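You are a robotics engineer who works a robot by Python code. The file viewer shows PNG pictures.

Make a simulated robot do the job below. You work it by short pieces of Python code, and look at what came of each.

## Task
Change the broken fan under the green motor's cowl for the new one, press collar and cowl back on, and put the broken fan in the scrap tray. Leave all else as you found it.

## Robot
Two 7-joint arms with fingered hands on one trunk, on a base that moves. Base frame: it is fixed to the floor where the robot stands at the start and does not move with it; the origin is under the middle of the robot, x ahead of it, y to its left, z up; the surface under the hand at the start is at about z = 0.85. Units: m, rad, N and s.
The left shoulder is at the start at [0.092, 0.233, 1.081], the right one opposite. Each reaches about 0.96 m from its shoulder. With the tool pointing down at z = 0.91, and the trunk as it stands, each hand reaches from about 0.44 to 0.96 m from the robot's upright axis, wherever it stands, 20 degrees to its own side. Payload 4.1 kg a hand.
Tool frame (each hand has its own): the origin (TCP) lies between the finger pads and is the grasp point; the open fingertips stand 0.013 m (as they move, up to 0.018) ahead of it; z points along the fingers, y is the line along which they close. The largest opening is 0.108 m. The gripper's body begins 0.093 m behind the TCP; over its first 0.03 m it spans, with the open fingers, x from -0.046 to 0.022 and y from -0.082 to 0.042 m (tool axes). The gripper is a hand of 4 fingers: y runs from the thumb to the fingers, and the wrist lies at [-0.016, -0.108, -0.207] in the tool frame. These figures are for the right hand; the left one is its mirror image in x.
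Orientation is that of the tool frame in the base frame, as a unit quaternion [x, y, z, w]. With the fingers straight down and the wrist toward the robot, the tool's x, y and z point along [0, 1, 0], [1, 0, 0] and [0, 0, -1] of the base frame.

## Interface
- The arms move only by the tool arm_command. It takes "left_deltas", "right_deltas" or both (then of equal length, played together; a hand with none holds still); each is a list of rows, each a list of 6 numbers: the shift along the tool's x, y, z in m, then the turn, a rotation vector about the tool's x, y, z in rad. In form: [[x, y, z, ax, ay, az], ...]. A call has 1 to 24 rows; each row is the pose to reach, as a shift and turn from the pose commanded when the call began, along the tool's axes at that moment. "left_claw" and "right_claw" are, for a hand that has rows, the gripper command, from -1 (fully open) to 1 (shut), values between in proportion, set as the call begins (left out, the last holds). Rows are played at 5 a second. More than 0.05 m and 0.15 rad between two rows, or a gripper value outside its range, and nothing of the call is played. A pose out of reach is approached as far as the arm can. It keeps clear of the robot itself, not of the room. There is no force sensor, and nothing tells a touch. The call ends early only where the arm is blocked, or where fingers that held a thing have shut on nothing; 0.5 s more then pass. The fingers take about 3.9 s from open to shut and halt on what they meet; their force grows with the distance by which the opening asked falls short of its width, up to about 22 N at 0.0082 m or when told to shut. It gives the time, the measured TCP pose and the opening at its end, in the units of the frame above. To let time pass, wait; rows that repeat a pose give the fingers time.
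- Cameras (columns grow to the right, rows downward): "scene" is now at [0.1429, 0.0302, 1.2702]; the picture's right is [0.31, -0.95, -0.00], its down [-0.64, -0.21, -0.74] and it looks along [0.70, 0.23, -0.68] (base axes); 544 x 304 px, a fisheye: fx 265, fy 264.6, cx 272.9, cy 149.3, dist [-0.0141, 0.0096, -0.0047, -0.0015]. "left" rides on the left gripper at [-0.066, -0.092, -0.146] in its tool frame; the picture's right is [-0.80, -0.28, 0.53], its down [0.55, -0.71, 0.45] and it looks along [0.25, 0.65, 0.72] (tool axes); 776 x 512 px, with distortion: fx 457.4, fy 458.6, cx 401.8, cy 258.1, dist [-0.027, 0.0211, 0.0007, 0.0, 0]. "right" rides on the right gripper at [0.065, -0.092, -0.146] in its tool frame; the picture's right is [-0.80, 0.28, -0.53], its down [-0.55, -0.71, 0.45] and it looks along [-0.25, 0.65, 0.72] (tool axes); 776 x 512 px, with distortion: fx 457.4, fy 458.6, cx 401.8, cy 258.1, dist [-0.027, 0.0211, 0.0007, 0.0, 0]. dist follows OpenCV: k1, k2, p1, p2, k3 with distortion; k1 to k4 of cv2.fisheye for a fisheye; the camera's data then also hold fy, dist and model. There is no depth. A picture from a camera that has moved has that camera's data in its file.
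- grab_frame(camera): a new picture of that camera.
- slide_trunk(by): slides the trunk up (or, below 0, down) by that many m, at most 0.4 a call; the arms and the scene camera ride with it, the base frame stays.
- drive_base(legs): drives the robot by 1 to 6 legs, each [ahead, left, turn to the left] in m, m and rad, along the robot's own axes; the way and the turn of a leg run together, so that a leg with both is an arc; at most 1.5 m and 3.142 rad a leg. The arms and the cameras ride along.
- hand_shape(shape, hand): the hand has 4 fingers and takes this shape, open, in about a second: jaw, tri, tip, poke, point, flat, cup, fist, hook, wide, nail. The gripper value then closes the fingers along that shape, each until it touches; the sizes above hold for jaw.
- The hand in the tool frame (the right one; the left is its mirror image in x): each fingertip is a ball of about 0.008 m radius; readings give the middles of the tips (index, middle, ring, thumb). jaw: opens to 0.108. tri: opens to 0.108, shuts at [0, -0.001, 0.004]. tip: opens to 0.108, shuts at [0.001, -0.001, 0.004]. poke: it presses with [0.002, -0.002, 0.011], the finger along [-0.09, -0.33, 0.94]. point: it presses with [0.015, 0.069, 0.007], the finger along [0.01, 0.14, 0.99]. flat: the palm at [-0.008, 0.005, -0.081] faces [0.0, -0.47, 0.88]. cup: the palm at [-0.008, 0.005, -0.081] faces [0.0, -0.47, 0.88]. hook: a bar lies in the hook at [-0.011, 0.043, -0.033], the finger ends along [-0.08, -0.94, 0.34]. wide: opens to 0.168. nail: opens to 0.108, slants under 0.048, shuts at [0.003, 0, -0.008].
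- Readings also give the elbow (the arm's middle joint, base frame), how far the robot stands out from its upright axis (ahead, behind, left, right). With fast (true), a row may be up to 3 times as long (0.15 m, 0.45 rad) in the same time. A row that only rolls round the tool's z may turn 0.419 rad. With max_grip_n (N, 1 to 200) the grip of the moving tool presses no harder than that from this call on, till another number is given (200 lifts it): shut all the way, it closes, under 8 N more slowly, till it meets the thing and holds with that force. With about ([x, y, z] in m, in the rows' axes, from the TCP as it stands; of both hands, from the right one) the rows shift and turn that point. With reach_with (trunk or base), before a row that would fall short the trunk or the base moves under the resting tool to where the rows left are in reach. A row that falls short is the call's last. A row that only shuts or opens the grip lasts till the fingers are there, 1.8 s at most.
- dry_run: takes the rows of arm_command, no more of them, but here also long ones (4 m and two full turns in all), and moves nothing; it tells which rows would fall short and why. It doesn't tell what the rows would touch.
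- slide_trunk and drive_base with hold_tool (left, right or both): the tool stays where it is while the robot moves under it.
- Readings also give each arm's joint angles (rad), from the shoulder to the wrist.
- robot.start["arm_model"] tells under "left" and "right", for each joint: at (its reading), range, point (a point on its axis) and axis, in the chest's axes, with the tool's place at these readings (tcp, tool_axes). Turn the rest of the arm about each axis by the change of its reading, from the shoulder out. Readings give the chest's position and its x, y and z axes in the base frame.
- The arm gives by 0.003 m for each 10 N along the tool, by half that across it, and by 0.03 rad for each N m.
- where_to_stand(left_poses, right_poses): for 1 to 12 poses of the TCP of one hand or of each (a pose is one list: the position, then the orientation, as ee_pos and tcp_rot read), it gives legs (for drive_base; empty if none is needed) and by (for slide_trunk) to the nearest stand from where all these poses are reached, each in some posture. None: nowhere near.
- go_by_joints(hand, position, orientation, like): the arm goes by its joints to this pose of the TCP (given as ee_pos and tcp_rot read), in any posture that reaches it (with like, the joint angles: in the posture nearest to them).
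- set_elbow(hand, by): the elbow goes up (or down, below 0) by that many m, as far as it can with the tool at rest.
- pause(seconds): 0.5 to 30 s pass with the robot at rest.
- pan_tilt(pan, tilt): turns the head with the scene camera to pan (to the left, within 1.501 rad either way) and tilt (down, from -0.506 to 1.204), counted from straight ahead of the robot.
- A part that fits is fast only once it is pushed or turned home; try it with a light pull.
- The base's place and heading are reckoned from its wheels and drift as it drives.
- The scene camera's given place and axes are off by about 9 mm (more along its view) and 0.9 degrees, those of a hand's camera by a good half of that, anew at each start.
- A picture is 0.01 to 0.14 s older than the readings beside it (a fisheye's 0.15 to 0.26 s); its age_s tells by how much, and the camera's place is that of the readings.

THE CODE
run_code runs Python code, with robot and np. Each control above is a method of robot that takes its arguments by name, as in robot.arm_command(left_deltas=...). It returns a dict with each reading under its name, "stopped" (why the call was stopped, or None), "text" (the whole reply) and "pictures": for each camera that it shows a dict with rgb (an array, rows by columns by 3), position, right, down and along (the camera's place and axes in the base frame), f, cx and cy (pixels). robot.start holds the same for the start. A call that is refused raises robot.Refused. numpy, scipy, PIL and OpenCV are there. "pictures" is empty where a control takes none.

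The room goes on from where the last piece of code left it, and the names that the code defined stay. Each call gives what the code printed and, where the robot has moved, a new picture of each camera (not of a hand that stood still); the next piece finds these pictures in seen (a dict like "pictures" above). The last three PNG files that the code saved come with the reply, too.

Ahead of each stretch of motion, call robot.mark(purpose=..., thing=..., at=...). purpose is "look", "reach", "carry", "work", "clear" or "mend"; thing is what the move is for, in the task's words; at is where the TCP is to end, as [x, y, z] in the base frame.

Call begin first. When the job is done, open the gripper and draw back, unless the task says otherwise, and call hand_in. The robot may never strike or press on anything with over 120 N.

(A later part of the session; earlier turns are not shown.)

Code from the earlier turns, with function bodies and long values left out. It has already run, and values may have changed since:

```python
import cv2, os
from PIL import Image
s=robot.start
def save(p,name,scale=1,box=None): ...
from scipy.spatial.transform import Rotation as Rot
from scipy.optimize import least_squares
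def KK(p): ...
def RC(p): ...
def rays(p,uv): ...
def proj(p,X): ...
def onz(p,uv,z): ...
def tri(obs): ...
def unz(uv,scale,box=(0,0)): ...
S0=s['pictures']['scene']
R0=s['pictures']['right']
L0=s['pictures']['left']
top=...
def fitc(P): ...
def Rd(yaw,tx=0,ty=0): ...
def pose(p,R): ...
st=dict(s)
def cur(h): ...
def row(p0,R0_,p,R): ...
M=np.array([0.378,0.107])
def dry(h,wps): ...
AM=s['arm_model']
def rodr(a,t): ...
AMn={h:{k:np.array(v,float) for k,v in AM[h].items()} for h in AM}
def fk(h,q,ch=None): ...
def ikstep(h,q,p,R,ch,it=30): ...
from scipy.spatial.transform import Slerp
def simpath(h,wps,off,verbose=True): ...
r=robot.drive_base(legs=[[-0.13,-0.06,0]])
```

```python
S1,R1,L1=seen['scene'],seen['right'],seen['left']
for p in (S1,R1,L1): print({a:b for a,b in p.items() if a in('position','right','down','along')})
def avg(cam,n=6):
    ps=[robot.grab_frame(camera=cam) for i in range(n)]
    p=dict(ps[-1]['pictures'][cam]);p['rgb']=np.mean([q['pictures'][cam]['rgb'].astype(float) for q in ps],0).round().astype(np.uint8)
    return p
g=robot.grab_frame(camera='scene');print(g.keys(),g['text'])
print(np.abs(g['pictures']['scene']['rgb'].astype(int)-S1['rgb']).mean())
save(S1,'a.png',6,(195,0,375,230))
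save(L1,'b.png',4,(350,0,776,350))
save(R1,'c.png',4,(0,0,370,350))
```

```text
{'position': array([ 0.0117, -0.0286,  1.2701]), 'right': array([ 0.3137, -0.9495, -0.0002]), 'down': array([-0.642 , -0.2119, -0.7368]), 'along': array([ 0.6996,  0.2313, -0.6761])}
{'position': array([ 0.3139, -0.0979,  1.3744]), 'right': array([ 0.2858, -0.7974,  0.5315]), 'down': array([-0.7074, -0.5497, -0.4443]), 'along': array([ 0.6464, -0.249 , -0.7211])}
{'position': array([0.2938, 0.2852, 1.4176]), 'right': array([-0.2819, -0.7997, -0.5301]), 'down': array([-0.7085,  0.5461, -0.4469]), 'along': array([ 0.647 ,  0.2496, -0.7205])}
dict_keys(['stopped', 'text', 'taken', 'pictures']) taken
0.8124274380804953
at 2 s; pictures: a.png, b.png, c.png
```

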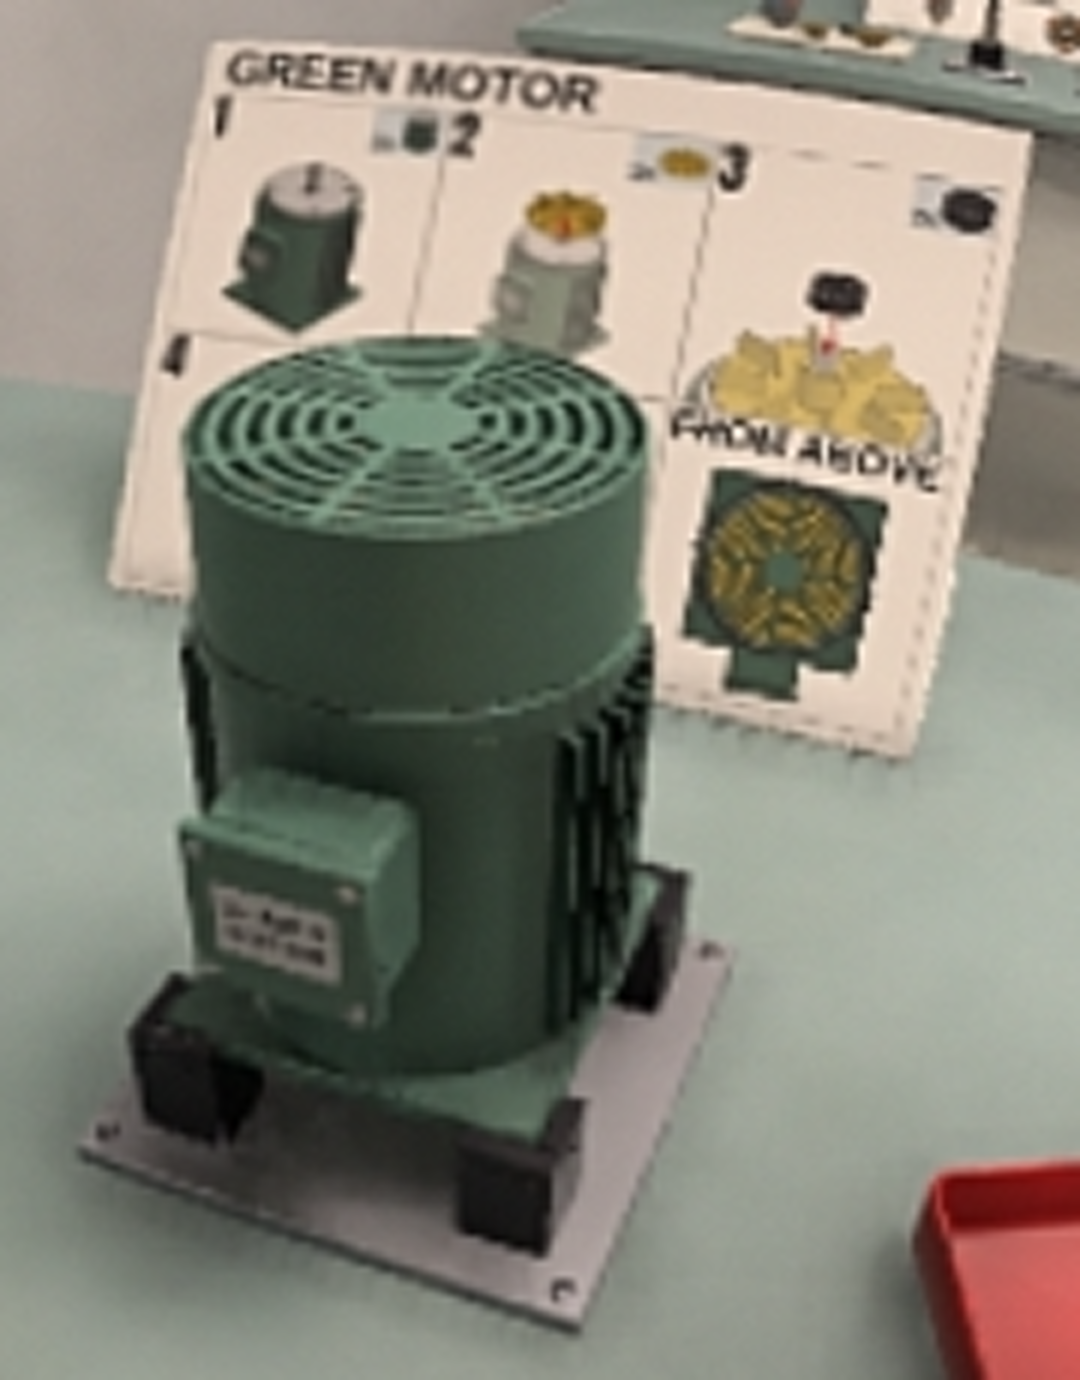

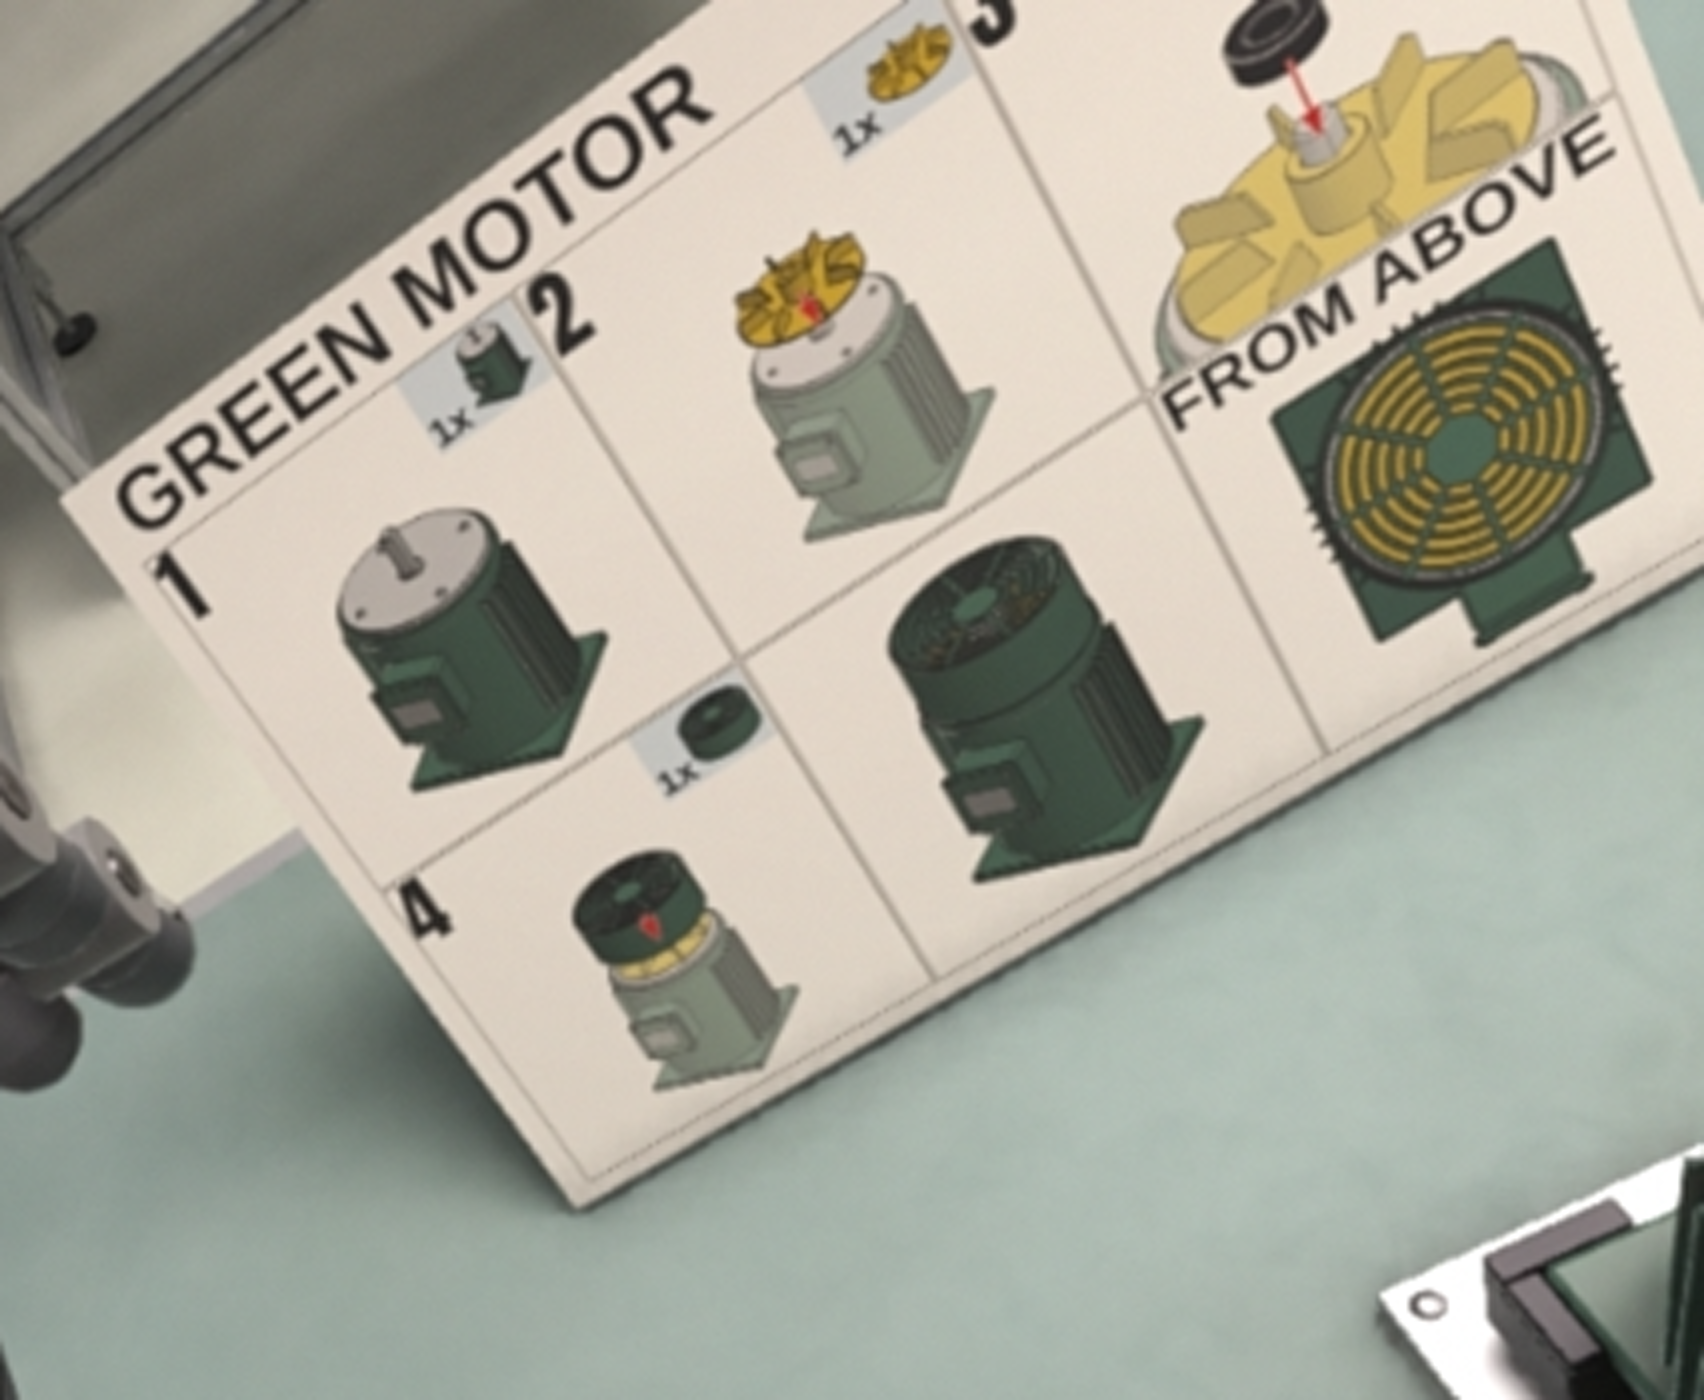

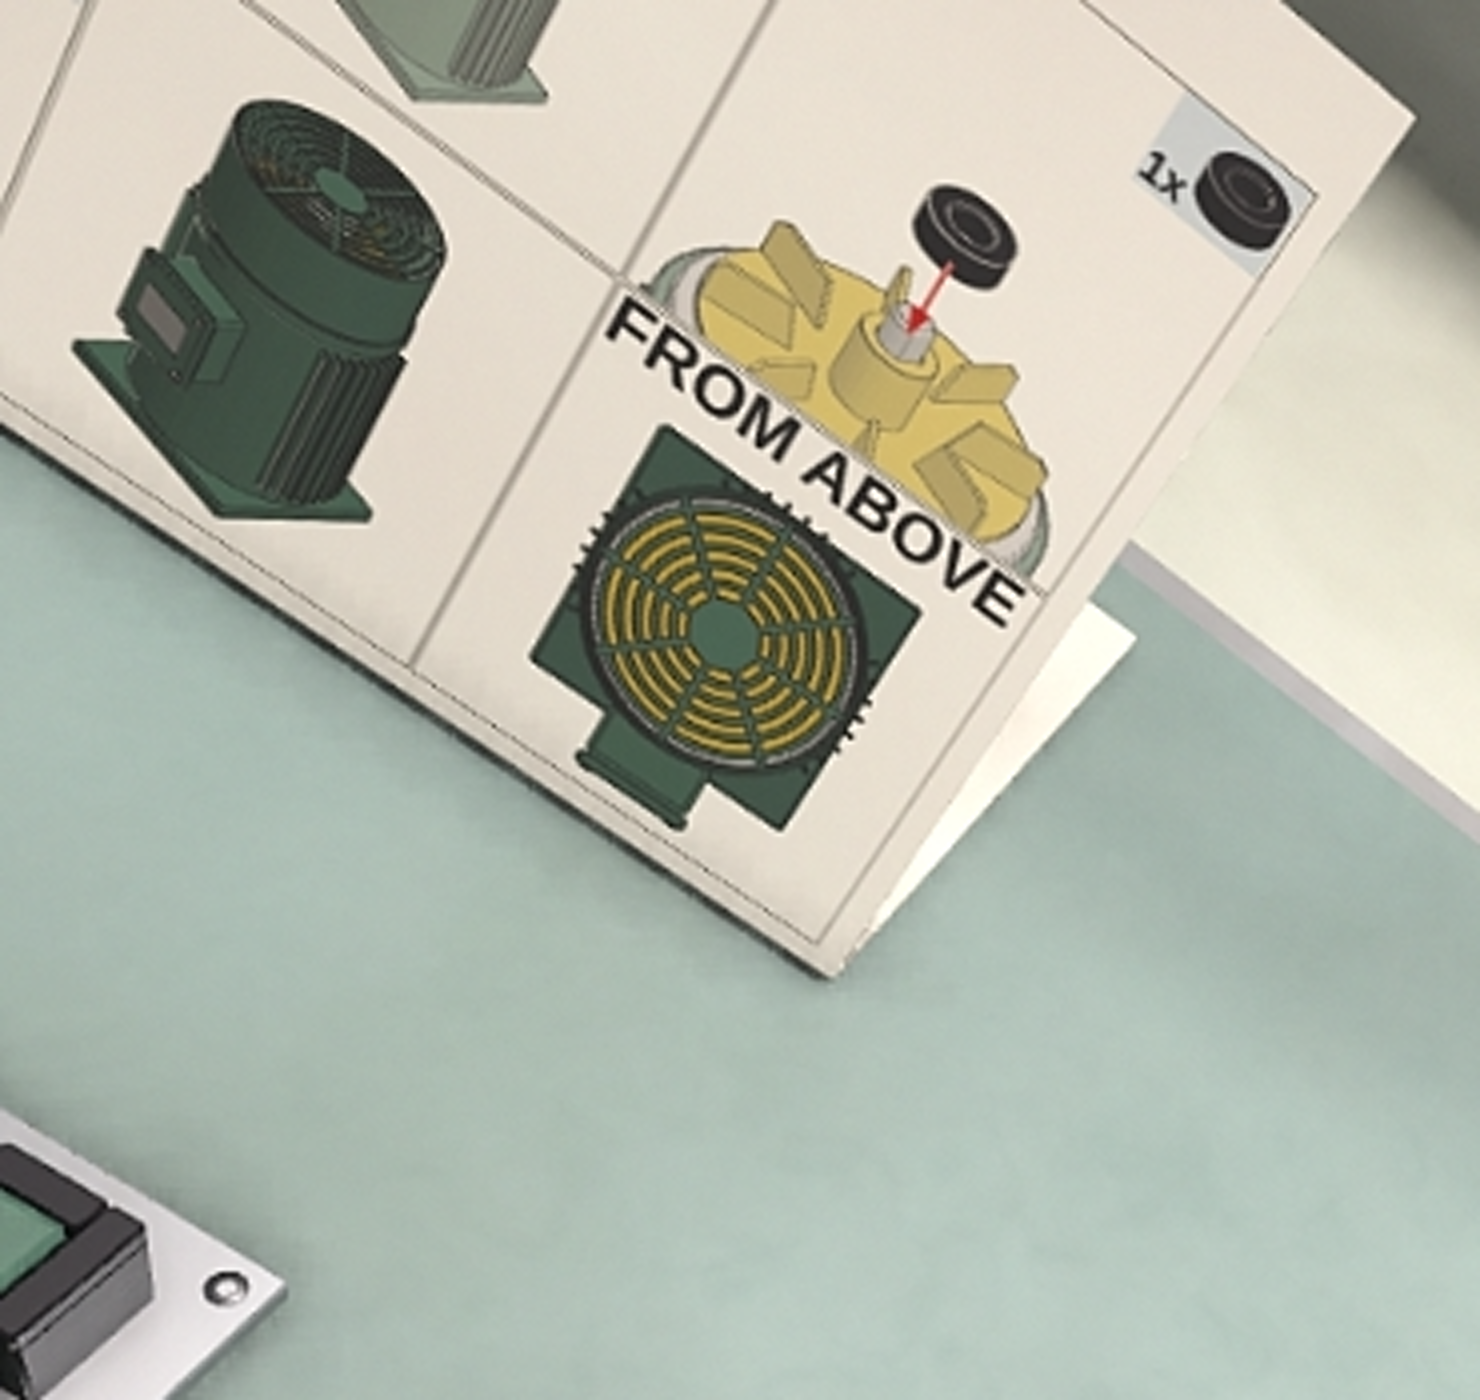

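```python
PICS={'S0':('scene',S0,0),'R0':('right',R0,0),'L0':('left',L0,0),'S1':('scene',S1,1),'R1':('right',R1,1),'L1':('left',L1,1)}
OBS=[]
def add(pic,scale,box,d,sig=0.4):
    for k,v in d.items(): OBS.append((pic,k,unz(v,scale,box),sig))
add('S1',6,(195,0),dict(tl=[212,41],tr=[1034,132],br=[912,757],bl=[107,585],fa=[781,570],fa1=[716,466],fa2=[889,496],fa3=[856,674],fa4=[683,640],col=[837,294],col1=[968,211],fan1=[685,163],h1=[108,1132],h2=[563,1291],h3=[710,949],cw=[416,423],m1=[221,291],m2=[364,292]),0.5)
add('L1',4,(350,0),dict(tl=[58,495],bl=[579,1211],fa=[1462,449],fa1=[1270,415],fa2=[1552,235],fa3=[1654,482],fa4=[1381,642],fan1=[908,63],x1=[740,660],x2=[1146,398],x3=[1328,753],c5=[975,602],h4=[1428,1304],m1=[411,792],m2=[608,632],m3=[973,883],m4=[1205,716],arrow=[1320,136]))
add('R1',4,(0,0),dict(tr=[1417,117],br=[833,977],fa=[724,635],fa1=[664,423],fa2=[922,607],fa3=[782,831],fa4=[531,659],col=[965,236],col1=[1243,201],x2=[622,281],x3=[411,666],c5=[342,190],h3=[226,1288],m3=[72,344],m4=[372,520],arrow=[910,336]))
add('L0',3.5,(440,0),dict(bl=[499,1260],fan1=[975,81],x1=[721,713],x3b=[896,1040],c5=[980,662],m1=[360,845],m2=[584,684],m3=[948,940]))
add('L1',4,(350,0),dict(x3b=[937,979]))
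add('R0',3.5,(0,0),dict(tr=[1250,466],br=[662,1264],fa=[552,956],fa1=[485,757],fa2=[750,933],fa3=[613,1132],fa4=[357,972],col=[790,581],col1=[1073,548],fan1=[600,193],x2=[441,620],x3=[237,979],c5=[152,540],arrow=[733,676]))
add('S0',7,(190,80),dict(h1=[140,1208],h2=[778,1457],h3=[968,913],cw=[590,308],fa=[1064,326],fa1=[970,181],bl=[133,316]),0.5)
add('S0',3,(0,0),dict(tl=[684,49],tr=[1177,118],br=[1096,491],fan1=[968,130],col=[1060,214],col1=[1139,163],m1=[691,204],m2=[776,205]),0.6)
CI={'scene':0,'right':1,'left':2}
def corr(p,cam,E,base=None,ex=None):
    e=E[CI[cam]];R=RC(p);pos=p['position']+R@e[:3];R=R@Rot.from_rotvec(e[3:]).as_matrix()
    if ex is not None: pos=pos+ex[:3];R=Rot.from_rotvec(ex[3:]).as_matrix()@R
    if base is not None:
        Z=Rot.from_euler('z',base[2]).as_matrix();pos=Z@pos+np.r_[base[:2],0];R=Z@R
    q=dict(p);q['position']=pos;q['right'],q['down'],q['along']=R.T;return q
def bundle(extra=None):
    names=sorted({o[1] for o in OBS});pn=list(PICS)
    X0=[]
    for n in names:
        ob=[(PICS[o[0]][1],o[2]) for o in OBS if o[1]==n]
        X0.append(tri(ob)[0] if len(ob)>1 else onz(ob[0][0],ob[0][1],0.835)[0])
    by={k:[o for o in OBS if o[0]==k] for k in pn}
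    def un(v): return v[:18].reshape(3,6),v[18:21],v[21:21+6*len(pn)].reshape(-1,6),dict(zip(names,v[21+6*len(pn):].reshape(-1,3)))
    def f(v,show=False):
        E,b,ex,X=un(v);res=[]
        for i,k in enumerate(pn):
            if not by[k]: continue
            cam,p,ep=PICS[k];q=corr(p,cam,E,b if ep==0 else None,ex[i])
            d=proj(q,[X[o[1]] for o in by[k]])-np.array([o[2] for o in by[k]])
            if show: print(k,'rms %.2f'%np.sqrt((d**2).mean()),[(o[1],np.round(x,1)) for o,x in zip(by[k],d) if np.abs(x).max()>1])
            res.append((d/np.array([o[3] for o in by[k]])[:,None]).ravel())
        res.append((E/np.array([[.004,.004,.008,.009,.009,.009],[.0025,.0025,.004,.005,.005,.005],[.0025,.0025,.004,.005,.005,.005]])).ravel())
        res.append(b/np.array([.003,.003,.004]));res.append((ex/np.array([.0004]*3+[.0015]*3)).ravel())
        h=[X['h%d'%i] for i in (1,2,3,4)]
        res.append((h[0]+h[2]-h[1]-h[3])/0.0002);res.append(np.array([h[0][2]-h[1][2],h[1][2]-h[2][2],np.linalg.norm(h[0]-h[2])-np.linalg.norm(h[1]-h[3])])/0.0002)
        if extra: res.append(extra(X,E))
        return np.concatenate(res)
    r=least_squares(f,np.r_[np.zeros(21+6*len(pn)),np.ravel(X0)],loss='soft_l1',f_scale=2,x_scale=0.003)
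    f(r.x,True);sd=np.sqrt(np.diag(np.linalg.pinv(r.jac.T@r.jac)))
    return un(r.x),un(sd)
(E,b,ex,X),sd=bundle()
print(E,b);print(sd[0])
for k in ('h1','h2','h3','h4','cw','bl','br','tl','tr'): print(k,X[k],sd[3][k])
print((X['h1']+X['h3'])/2)
```

```text
S0 rms 0.25 []
R0 rms 0.25 []
L0 rms 0.27 []
S1 rms 0.27 []
R1 rms 0.21 []
L1 rms 0.23 []
[[-0.0003 -0.0049  0.0003  0.0118  0.0013 -0.0071]
 [ 0.0003  0.0017  0.0016 -0.0035  0.0011 -0.0012]
 [-0.0005  0.0009  0.0002  0.0002 -0.0045  0.002 ]] [0.0004 0.0007 0.0035]
[[0.0027 0.0038 0.0032 0.0055 0.0044 0.0037]
 [0.0022 0.0022 0.0029 0.0039 0.0042 0.0033]
 [0.0023 0.0022 0.0029 0.0039 0.0042 0.0035]]
h1 [0.3009 0.1977 0.8568] [0.0029 0.0028 0.0056]
h2 [0.2904 0.0319 0.8568] [0.0028 0.0025 0.0056]
h3 [0.4571 0.0213 0.8568] [0.0034 0.0025 0.0056]
h4 [0.4676 0.1872 0.8568] [0.0035 0.0027 0.0056]
cw [0.3789 0.1085 1.0948] [0.0056 0.0027 0.0048]
bl [0.6347 0.3797 0.8514] [0.005  0.0041 0.0065]
br [ 0.6179 -0.0409  0.8522] [0.0047 0.0029 0.0062]
tl [0.7875 0.3743 1.1131] [0.0072 0.004  0.0046]
tr [ 0.7737 -0.048   1.1104] [0.0061 0.0028 0.0043]
[0.379  0.1095 0.8568]
at 2 s; pictures: none, as the robot has not moved
```

```python
def C(p,cam): return corr(p,cam,E)
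S0c=corr(S0,'scene',E,b)
print(fitc(onz(S0c,top,1.0945)))
bot=unz([[240,615],[330,742],[440,800],[600,824],[760,795],[880,715]],7,(190,80))
for z in (1.03,1.035,1.04,1.045): print(z,np.hypot(*(onz(S0c,bot,z)[:,:2]-[0.379,0.109]).T))
CMD={h:cur(h) for h in('left','right')}
def plan(h,wps,v=0.035,w=0.12,blend=0.03,minrows=2):
    # flowing path through the waypoints, corners rounded, eased at both ends
    p0,Ra=CMD[h];P=[p0];Rs=[Ra]
    for p,R in wps: P.append(np.array(p,float));Rs.append(R if R is not None else Rs[-1])
    P=np.array(P)
    L=[max(np.linalg.norm(P[i+1]-P[i])/v,(Rs[i].inv()*Rs[i+1]).magnitude()/w,1e-6) for i in range(len(P)-1)]
    T=np.r_[0,np.cumsum(L)];sl=Slerp(T,Rot.concatenate(Rs))
    lin=lambda t:np.array([np.interp(t,T,P[:,k]) for k in range(3)])
    def pos(t):
        for i in range(1,len(T)-1):
            d=min(blend/v,L[i-1]/2,L[i]/2)
            if d>0 and abs(t-T[i])<d:
                u=(t-T[i]+d)/(2*d);return (1-u)**2*lin(T[i]-d)+2*u*(1-u)*P[i]+u*u*lin(T[i]+d)
        return lin(t)
    n=minrows
    while True:
        k=np.arange(n);sp=np.minimum(1,np.minimum(k+1,n-k)/2.5)
        if sp.sum()>=T[-1]: break
        n+=1
    ts=np.minimum(np.cumsum(sp)/sp.sum()*T[-1],T[-1])
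    return [(pos(t),sl(t)) for t in ts]
def play(paths,claw=None,**kw):
    n=max(len(p) for p in paths.values());out=None
    paths={h:p+[p[-1]]*(n-len(p)) for h,p in paths.items()}
    for a in range(0,n,24):
        args=dict(kw)
        for h,p in paths.items():
            args[h+'_deltas']=[row(*CMD[h],*x) for x in p[a:a+24]]
            if claw and h in claw: args[h+'_claw']=float(claw[h])
        out=robot.arm_command(**args);st.update(out)
        for h,p in paths.items(): CMD[h]=p[a:a+24][-1]
        if out['stopped']: print('STOPPED',out['stopped']);print(out['text']);break
    for h in paths: rep(h)
    return out
def rep(h):
    p,R=cur(h)
    print(h,'t',st['time_s'],'pos',p,'dev mm',np.round((p-CMD[h][0])*1e3,1),'rot',np.round((R*CMD[h][1].inv()).as_rotvec(),4),'gap',st[h+'_finger_gap'],'\n  tips',st[h+'_fingertips'],'\n  q',st[h+'_joint angles'],'chest',st['chest position'])
def go(h,wps,claw=None,v=0.035,w=0.12,blend=0.03,hold=0,**kw):
    p=plan(h,wps,v,w,blend);p+=[p[-1]]*hold
    return play({h:p},None if claw is None else {h:claw},**kw)
def grip(h,c,n=1,**kw): return play({h:[CMD[h]]*n},{h:c},**kw)
M=np.array([0.379,0.109])
RL=Rd(-70)
pc=np.r_[M,1.072]-RL.apply([0.009,0,0])
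print(dry('left',[(pc+[0,0,.07],RL),(pc,RL)]))
robot.mark(purpose='reach',thing="green motor's cowl",at=pc.tolist())
r=robot.hand_shape(shape='wide',hand='left');st.update(r)
r=go('left',[(pc+[0,0,0.07],RL)])
```

```text
(array([0.3782, 0.1078, 0.063 ]), np.float64(0.0018819768771753814))
1.03 [0.0643 0.0585 0.0565 0.0559 0.0578 0.0609]
1.035 [0.0639 0.0608 0.0599 0.0598 0.061  0.0624]
1.04 [0.0638 0.0633 0.0634 0.0637 0.0642 0.0642]
1.045 [0.0642 0.0659 0.067  0.0675 0.0676 0.0662]
every row is in reach
left t 6.5 pos [0.3695 0.1057 1.143 ] dev mm [-1.  -0.2  1. ] rot [ 0.0003 -0.002   0.0026] gap 0.1675 
  tips [[-0.0096, 0.091, -0.0192], [0.0099, 0.0919, -0.0195], [0.0285, 0.0918, -0.0211], [0.0097, -0.0899, -0.0164]] 
  q [1.388, 1.175, -0.438, 2.086, 2.016, -1.539, 0.171] chest [-0.1279, -0.0585, 1.0616]
at 6 s; pictures: scene, left
```

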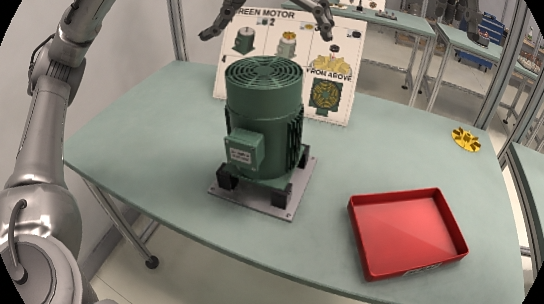

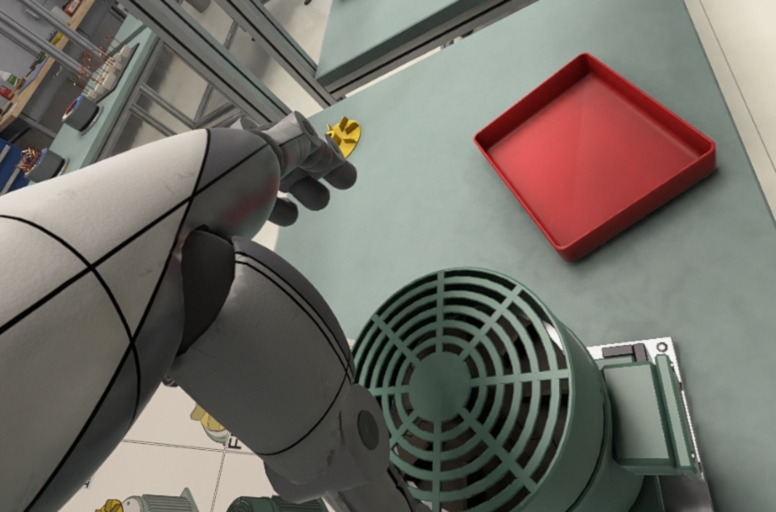

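```python
S2,L2=seen['scene'],seen['left']
PICS['L2']=('left',L2,1)
def circ(c,r,z=None,n=72,R=None):
    a=np.linspace(0,2*np.pi,n+1);P=np.c_[r*np.cos(a),r*np.sin(a),0*a]
    if R is not None: P=R.apply(P)
    return P+(np.r_[c[:2],z] if z is not None else np.array(c))
def show(p,name,scale,box,curves=(),pts=(),gamma=1):
    im=p['rgb'][box[1]:box[3],box[0]:box[2]]
    if gamma!=1: im=(255*(im/255.)**gamma).astype(np.uint8)
    im=cv2.resize(np.ascontiguousarray(im),None,fx=scale,fy=scale,interpolation=cv2.INTER_CUBIC)
    z=lambda X:(proj(p,X)-box[:2]+0.5)*scale-0.5
    cols=[(255,0,0),(0,255,255),(255,0,255),(0,255,0),(0,0,255),(255,128,0)]
    for i,c in enumerate(curves): cv2.polylines(im,[np.round(z(c)*16).astype(np.int32)],False,cols[i%6],1,cv2.LINE_AA,4)
    for X_ in pts:
        u=z(X_)[0];cv2.drawMarker(im,(int(round(u[0])),int(round(u[1]))),(255,0,0),cv2.MARKER_CROSS,12,1)
    Image.fromarray(im).save(name)
def tips(h):
    p,R=cur(h);return p+R.apply(st[h+'_fingertips'])
def balls(p,T,r=0.008):
    out=[]
    for t in T:
        d=t-p['position'];R=Rot.align_vectors([d/np.linalg.norm(d)],[[0,0,1]])[0];out.append(circ(t,r,R=R))
    return out
q=C(L2,'left')
show(q,'a.png',4,(340,250,720,512),[circ(M,0.0635,1.0945),circ(M,0.0635,1.04)],[np.r_[M,1.0945],X['h2']])
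show(q,'b.png',8,(250,100,380,240),balls(q,tips('left')))
q=C(S2,'scene')
show(q,'c.png',8,(185,0,350,130),balls(q,tips('left'))+[circ(M,0.0635,1.0945),circ(M,0.0635,1.04)])
```

```text
at 6 s; pictures: a.png, b.png, c.png
```

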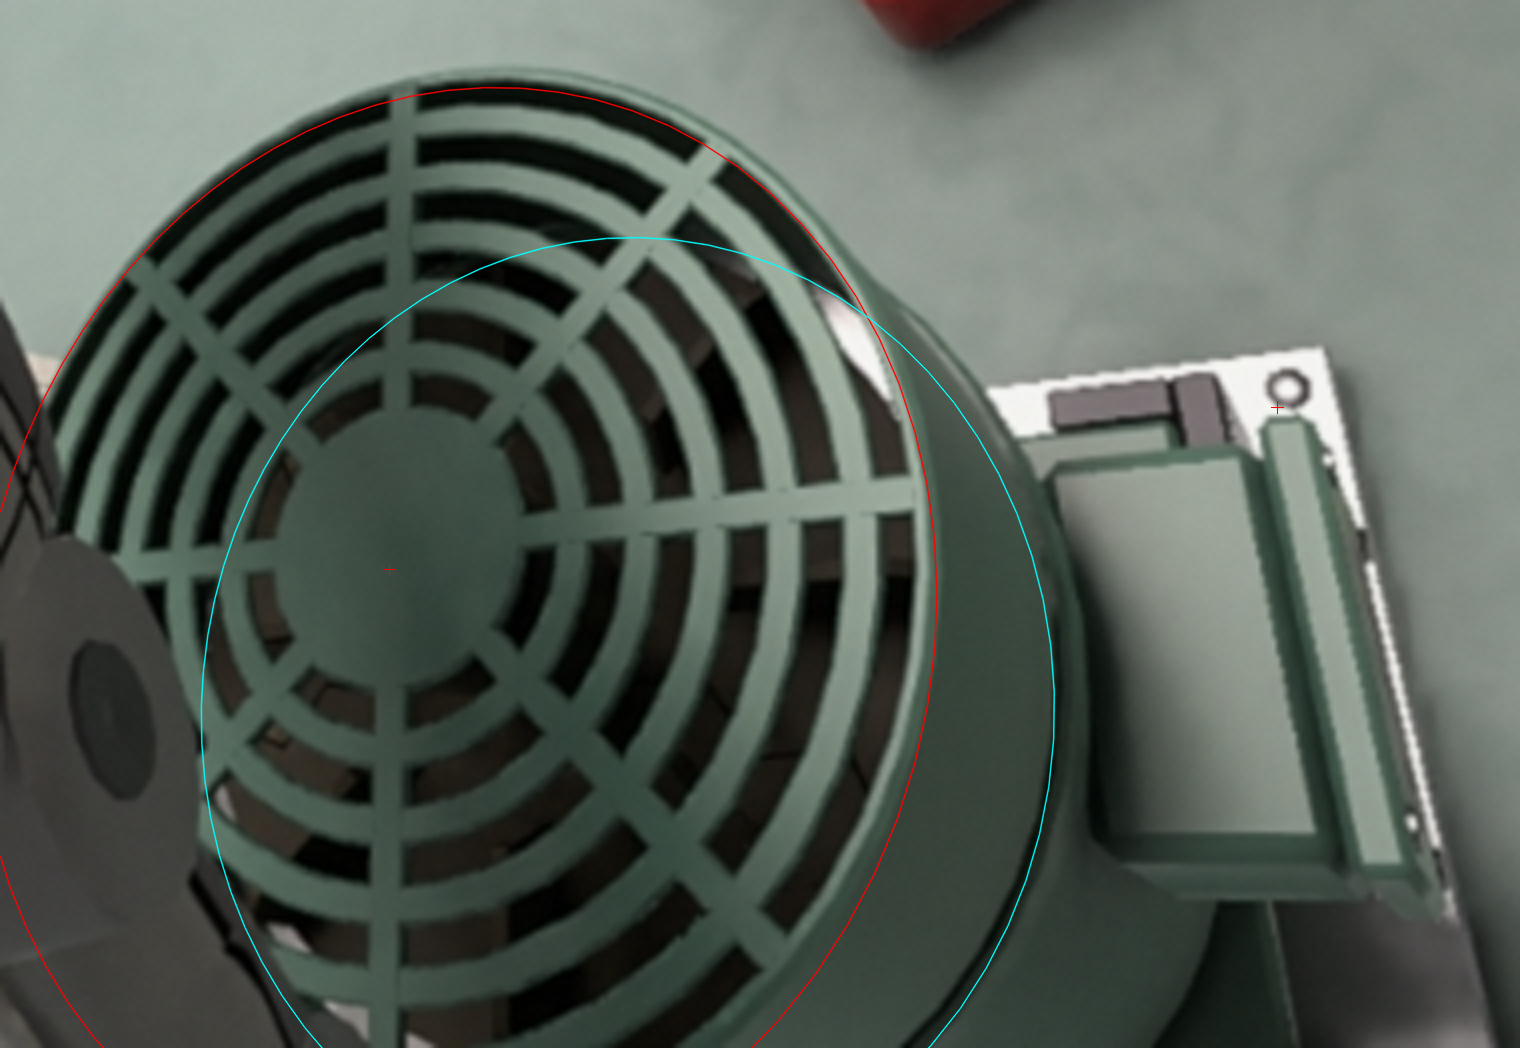

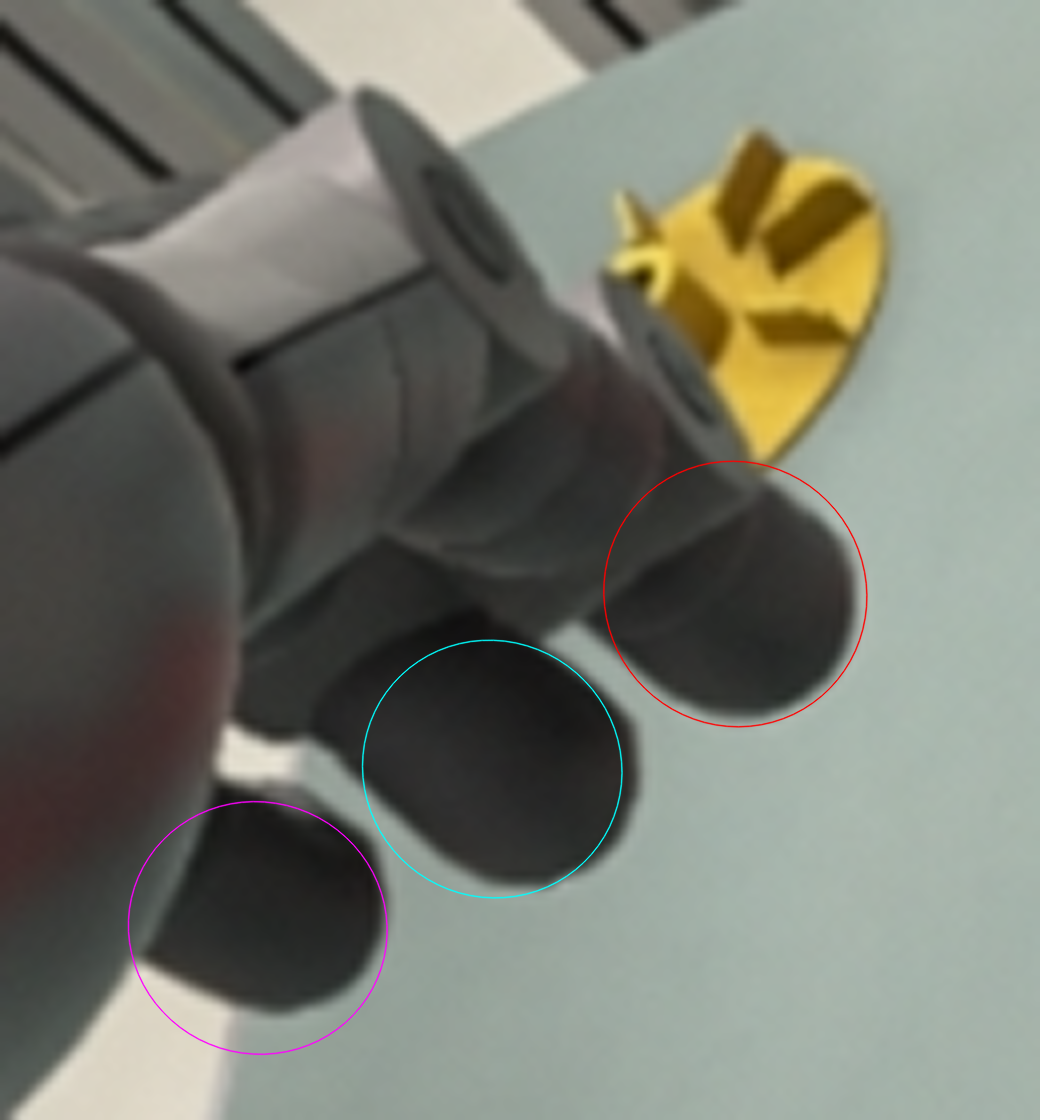

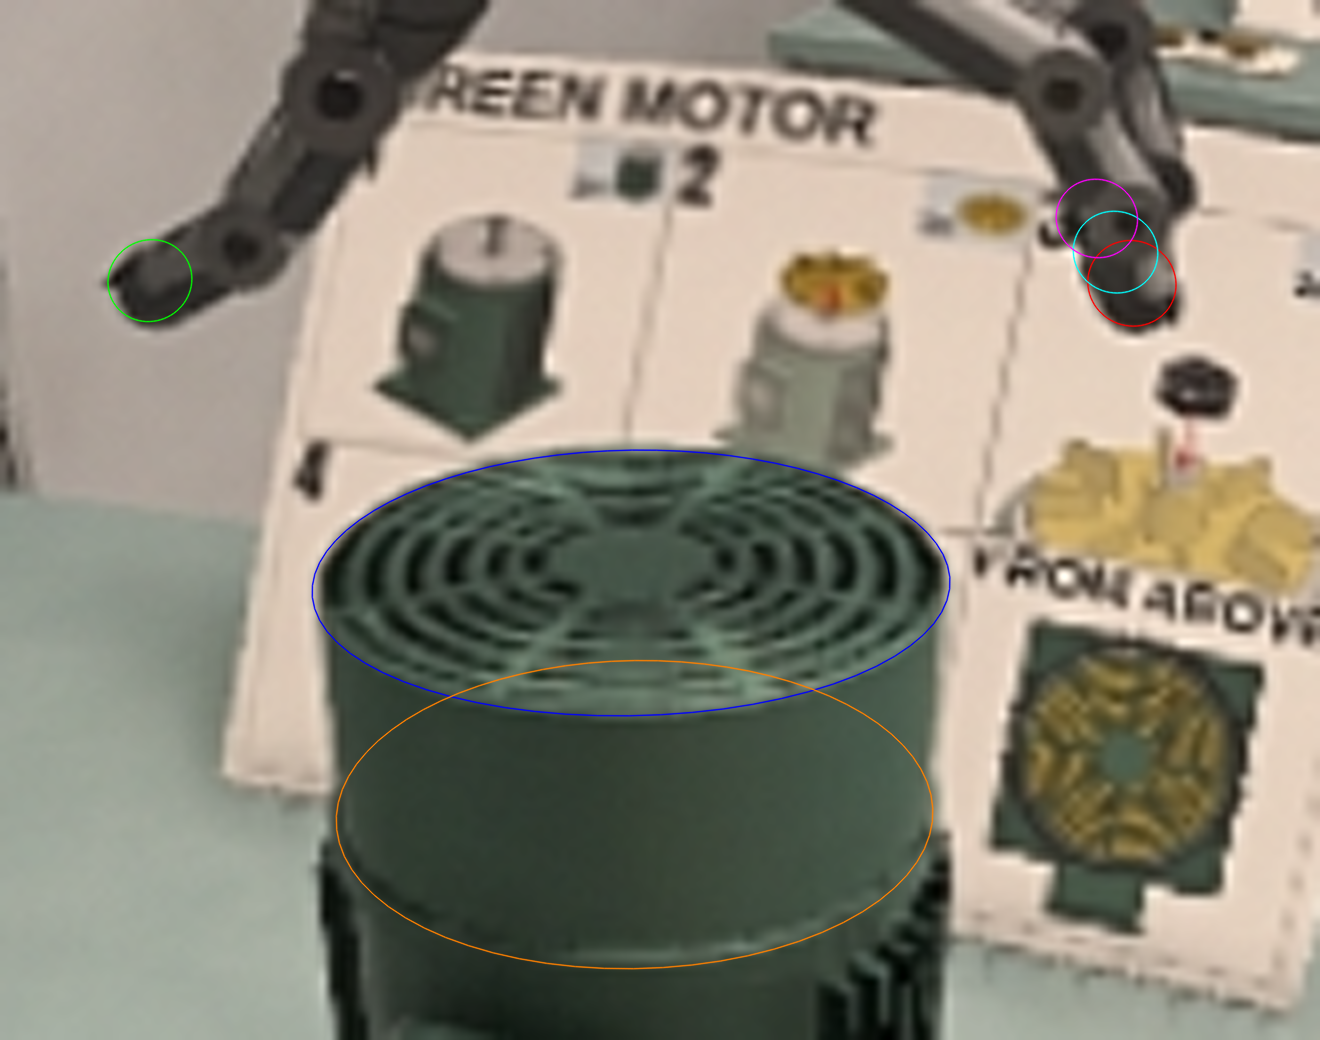

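```python
add('L2',4,(340,250),dict(cw=[396,547],h2=[1287,388],sp1=[405,85],sp2=[720,143],sp3=[920,492],sp4=[780,958],sp0=[133,263],tb1=[1303,418],tb2=[1403,866]))
add('L2',8,(250,100),dict(hub=[640,281]),0.7)
add('S0',12,(460,145),dict(hub=[415,272]),0.5)
add('S0',7,(190,80),dict(sp3=[428,553],sp2=[760,560],sp1=[955,400],sp0=[905,230],sp4=[224,396]),0.6)
PICS['S2']=('scene',S2,1)
T2=tips('left')
add('S2',8,(185,0),dict(fa=[1128,759],cw=[631,564],col=[1197,390],fan1=[993,215],th2=[153,287],ix2=[1134,291]),0.6)
KNOWN={'th2':(T2[3],0.001),'ix2':(T2[0],0.001)}
def extra(X,E):
    r=[(X[k]-v[0])/v[1] for k,v in KNOWN.items()]
    r.append((X['cw'][:2]-(X['h1']+X['h3'])[:2]/2)/0.0007)
    return np.concatenate(r)
(E,b,ex,X),sd=bundle(extra)
print(E,b);print(sd[0])
for k in ('h1','h2','cw','hub','sp0','sp1','sp2','sp3','sp4'): print(k,X[k],sd[3][k],np.linalg.norm(X[k]-X['cw']))
rim=unz([[200,192],[330,108],[500,66],[660,100],[790,190],[880,330],[928,500],[915,700],[860,850],[780,970],[80,350]],4,(340,250))
print(fitc(onz(C(L2,'left'),rim,X['cw'][2])))
```

```text
S0 rms 0.30 []
R0 rms 0.25 []
L0 rms 0.27 []
S1 rms 0.28 []
R1 rms 0.21 []
L1 rms 0.23 []
L2 rms 0.07 []
S2 rms 0.10 []
[[-0.0008 -0.0071 -0.0029  0.0066  0.0009 -0.0072]
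 [ 0.0001  0.0026  0.0002 -0.0039  0.001  -0.0022]
 [-0.0003  0.0018 -0.0011 -0.001  -0.0042  0.0023]] [0.0004 0.0006 0.0037]
[[0.0016 0.0017 0.0018 0.0034 0.0032 0.0028]
 [0.0018 0.0019 0.0017 0.0037 0.0036 0.0029]
 [0.0012 0.0014 0.0015 0.0031 0.0027 0.0029]]
h1 [0.2979 0.1976 0.8585] [0.0013 0.001  0.0027] 0.26612113164377826
h2 [0.2875 0.0311 0.8585] [0.0015 0.0012 0.0027] 0.26599745229267024
cw [0.3767 0.1089 1.0967] [0.0016 0.0009 0.0014] 0.0
hub [ 0.6901 -0.4274  0.8802] [0.0084 0.009  0.0067] 0.6577731669597128
sp0 [0.4165 0.0634 1.098 ] [0.002  0.0011 0.0017] 0.060420957491332195
sp1 [0.3727 0.0474 1.0973] [0.0017 0.0011 0.0017] 0.061706920050333056
sp2 [0.3315 0.067  1.0957] [0.0015 0.0011 0.0018] 0.06168901632309303
sp3 [0.3158 0.1122 1.0962] [0.0014 0.0009 0.0017] 0.06106629134263378
sp4 [0.3361 0.1546 1.098 ] [0.0015 0.0009 0.0018] 0.06113472381471821
(array([0.3756, 0.1077, 0.0612]), np.float64(0.0006459209090017223))
at 6 s; pictures: none, as the robot has not moved
```

```python
M=np.array([0.376,0.1083]);ZC=1.096;RCW=0.0615
pc=np.r_[M,1.095]-RL.apply([0.009,0,0])+[0.001,0,0]
r=go('left',[(pc,RL)],claw=1-2*0.135/0.168,v=0.02)
S3,L3=r['pictures']['scene'],r['pictures']['left']
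S3=avg('scene');q=C(S3,'scene')
show(q,'c.png',8,(185,0,350,130),balls(q,tips('left'))+[circ(M,RCW,ZC),circ(M,RCW,1.043)],gamma=0.7)
```

```text
left t 7.7 pos [0.3672 0.1057 1.0946] dev mm [-1.3  0.5 -0.4] rot [ 0.0003 -0.002   0.0026] gap 0.1382 
  tips [[-0.0089, 0.0748, -0.0051], [0.009, 0.076, -0.0054], [0.0272, 0.0761, -0.0082], [0.0095, -0.0747, -0.0046]] 
  q [1.278, 1.192, -0.443, 2.183, 1.955, -1.464, 0.169] chest [-0.1279, -0.0583, 1.0617]
Traceback (most recent call last):
  File "code14", line 5, in <module>
    S3,L3=r['pictures']['scene'],r['pictures']['left']
          ~~~~~~~~~~~~~^^^^^^^^^
KeyError: 'scene'
at 8 s; pictures: scene, left
```

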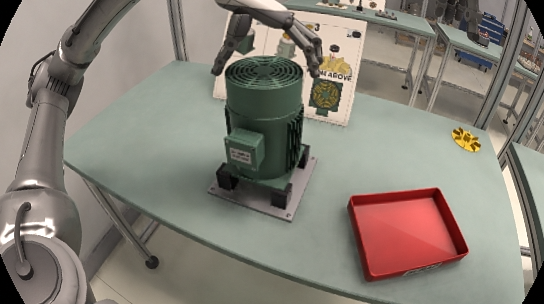

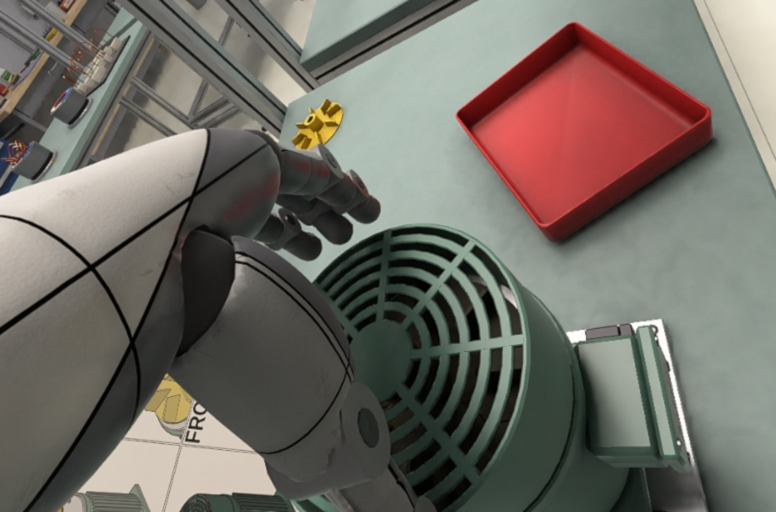

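```python
L3=avg('left');S3=avg('scene');q=C(S3,'scene');T3=tips('left')
show(q,'c.png',8,(185,0,350,130),balls(q,tips('left'))+[circ(M,RCW,ZC),circ(M,RCW,1.043)],gamma=0.7)
save(L3,'a.png',14,(280,90,355,160))
```

```text
at 8 s; pictures: c.png, a.png
```

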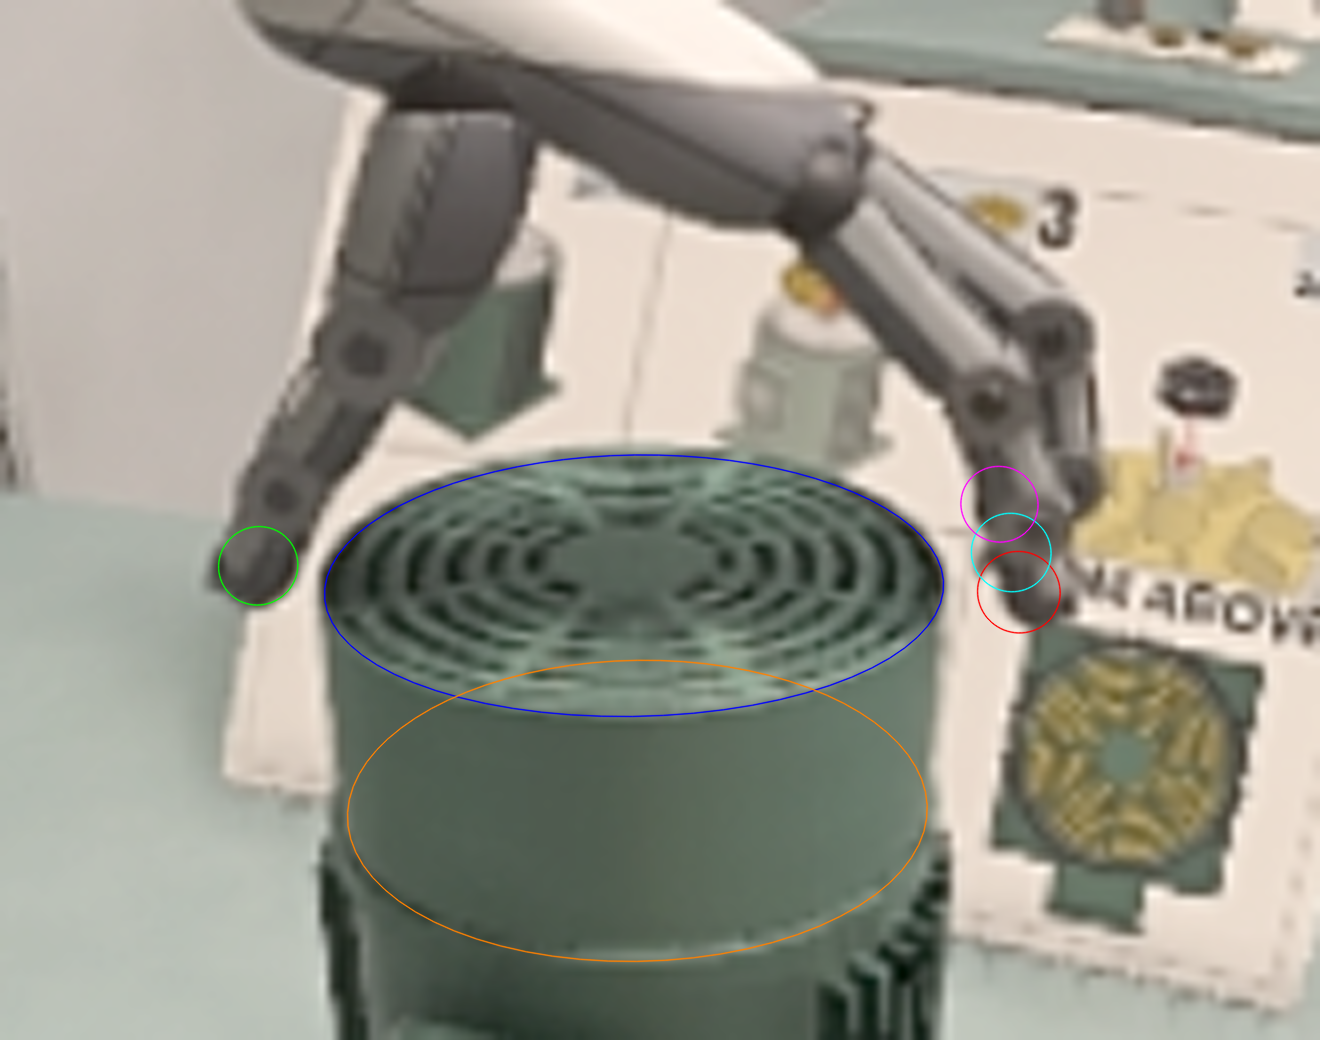

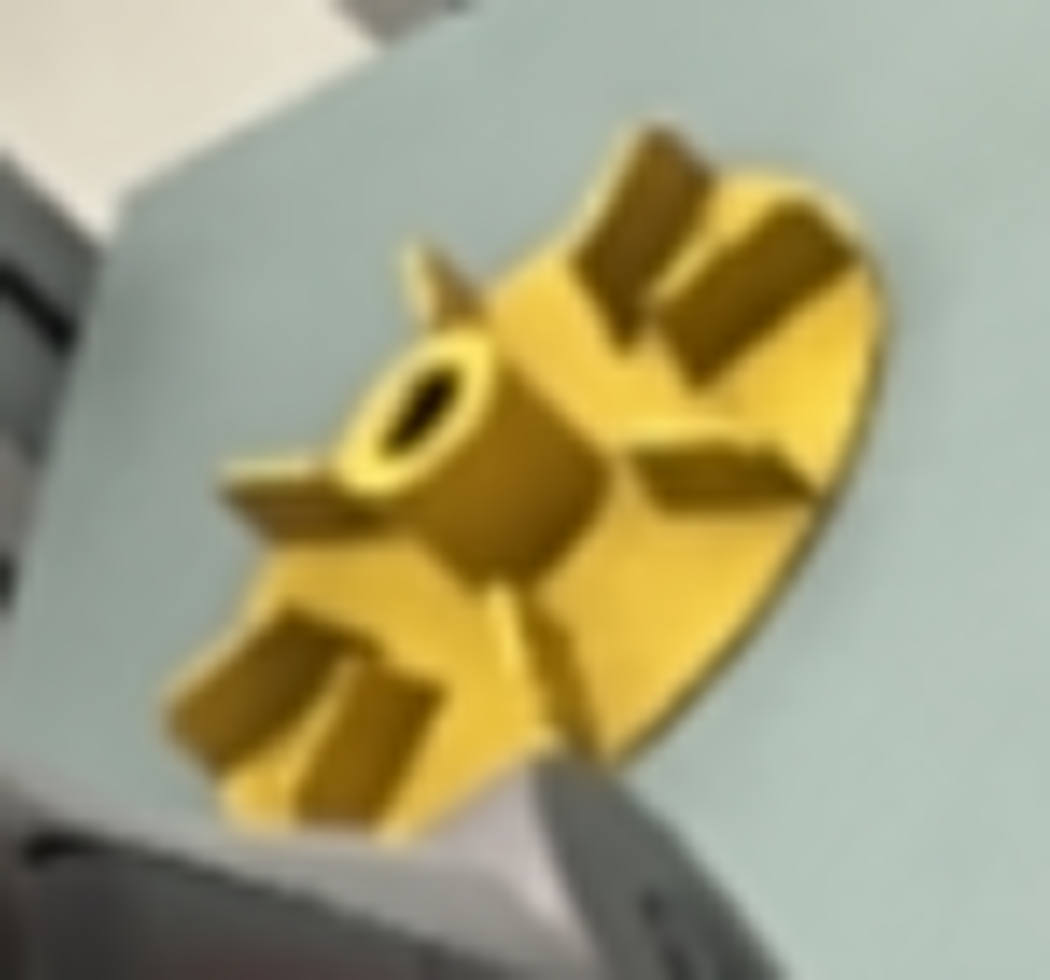

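```python
pc=np.r_[pc[:2],1.0825]+[0.0003,0,0]
r=go('left',[(pc,RL)],v=0.012)
r=grip('left',1)
```

```text
left t 8.6 pos [0.368  0.1046 1.0841] dev mm [-0.8 -0.6  1.6] rot [0.002  0.0003 0.0026] gap 0.1348 
  tips [[-0.0089, 0.0748, -0.0051], [0.0095, 0.0755, -0.0039], [0.0276, 0.076, -0.0095], [0.0091, -0.0757, -0.0048]] 
  q [1.253, 1.192, -0.449, 2.199, 1.939, -1.45, 0.166] chest [-0.1279, -0.0583, 1.0616]
left t 10.1 pos [0.3678 0.1052 1.0859] dev mm [-1.  -0.   3.4] rot [ 0.0043 -0.0013  0.0026] gap 0.1212 
  tips [[-0.0093, 0.0662, 0.0005], [0.0092, 0.067, 0.0009], [0.0281, 0.0645, -0.0014], [0.0075, -0.0687, -0.0021]] 
  q [1.257, 1.192, -0.447, 2.196, 1.941, -1.454, 0.162] chest [-0.1283, -0.0583, 1.0614]
at 10 s; pictures: scene, left
```

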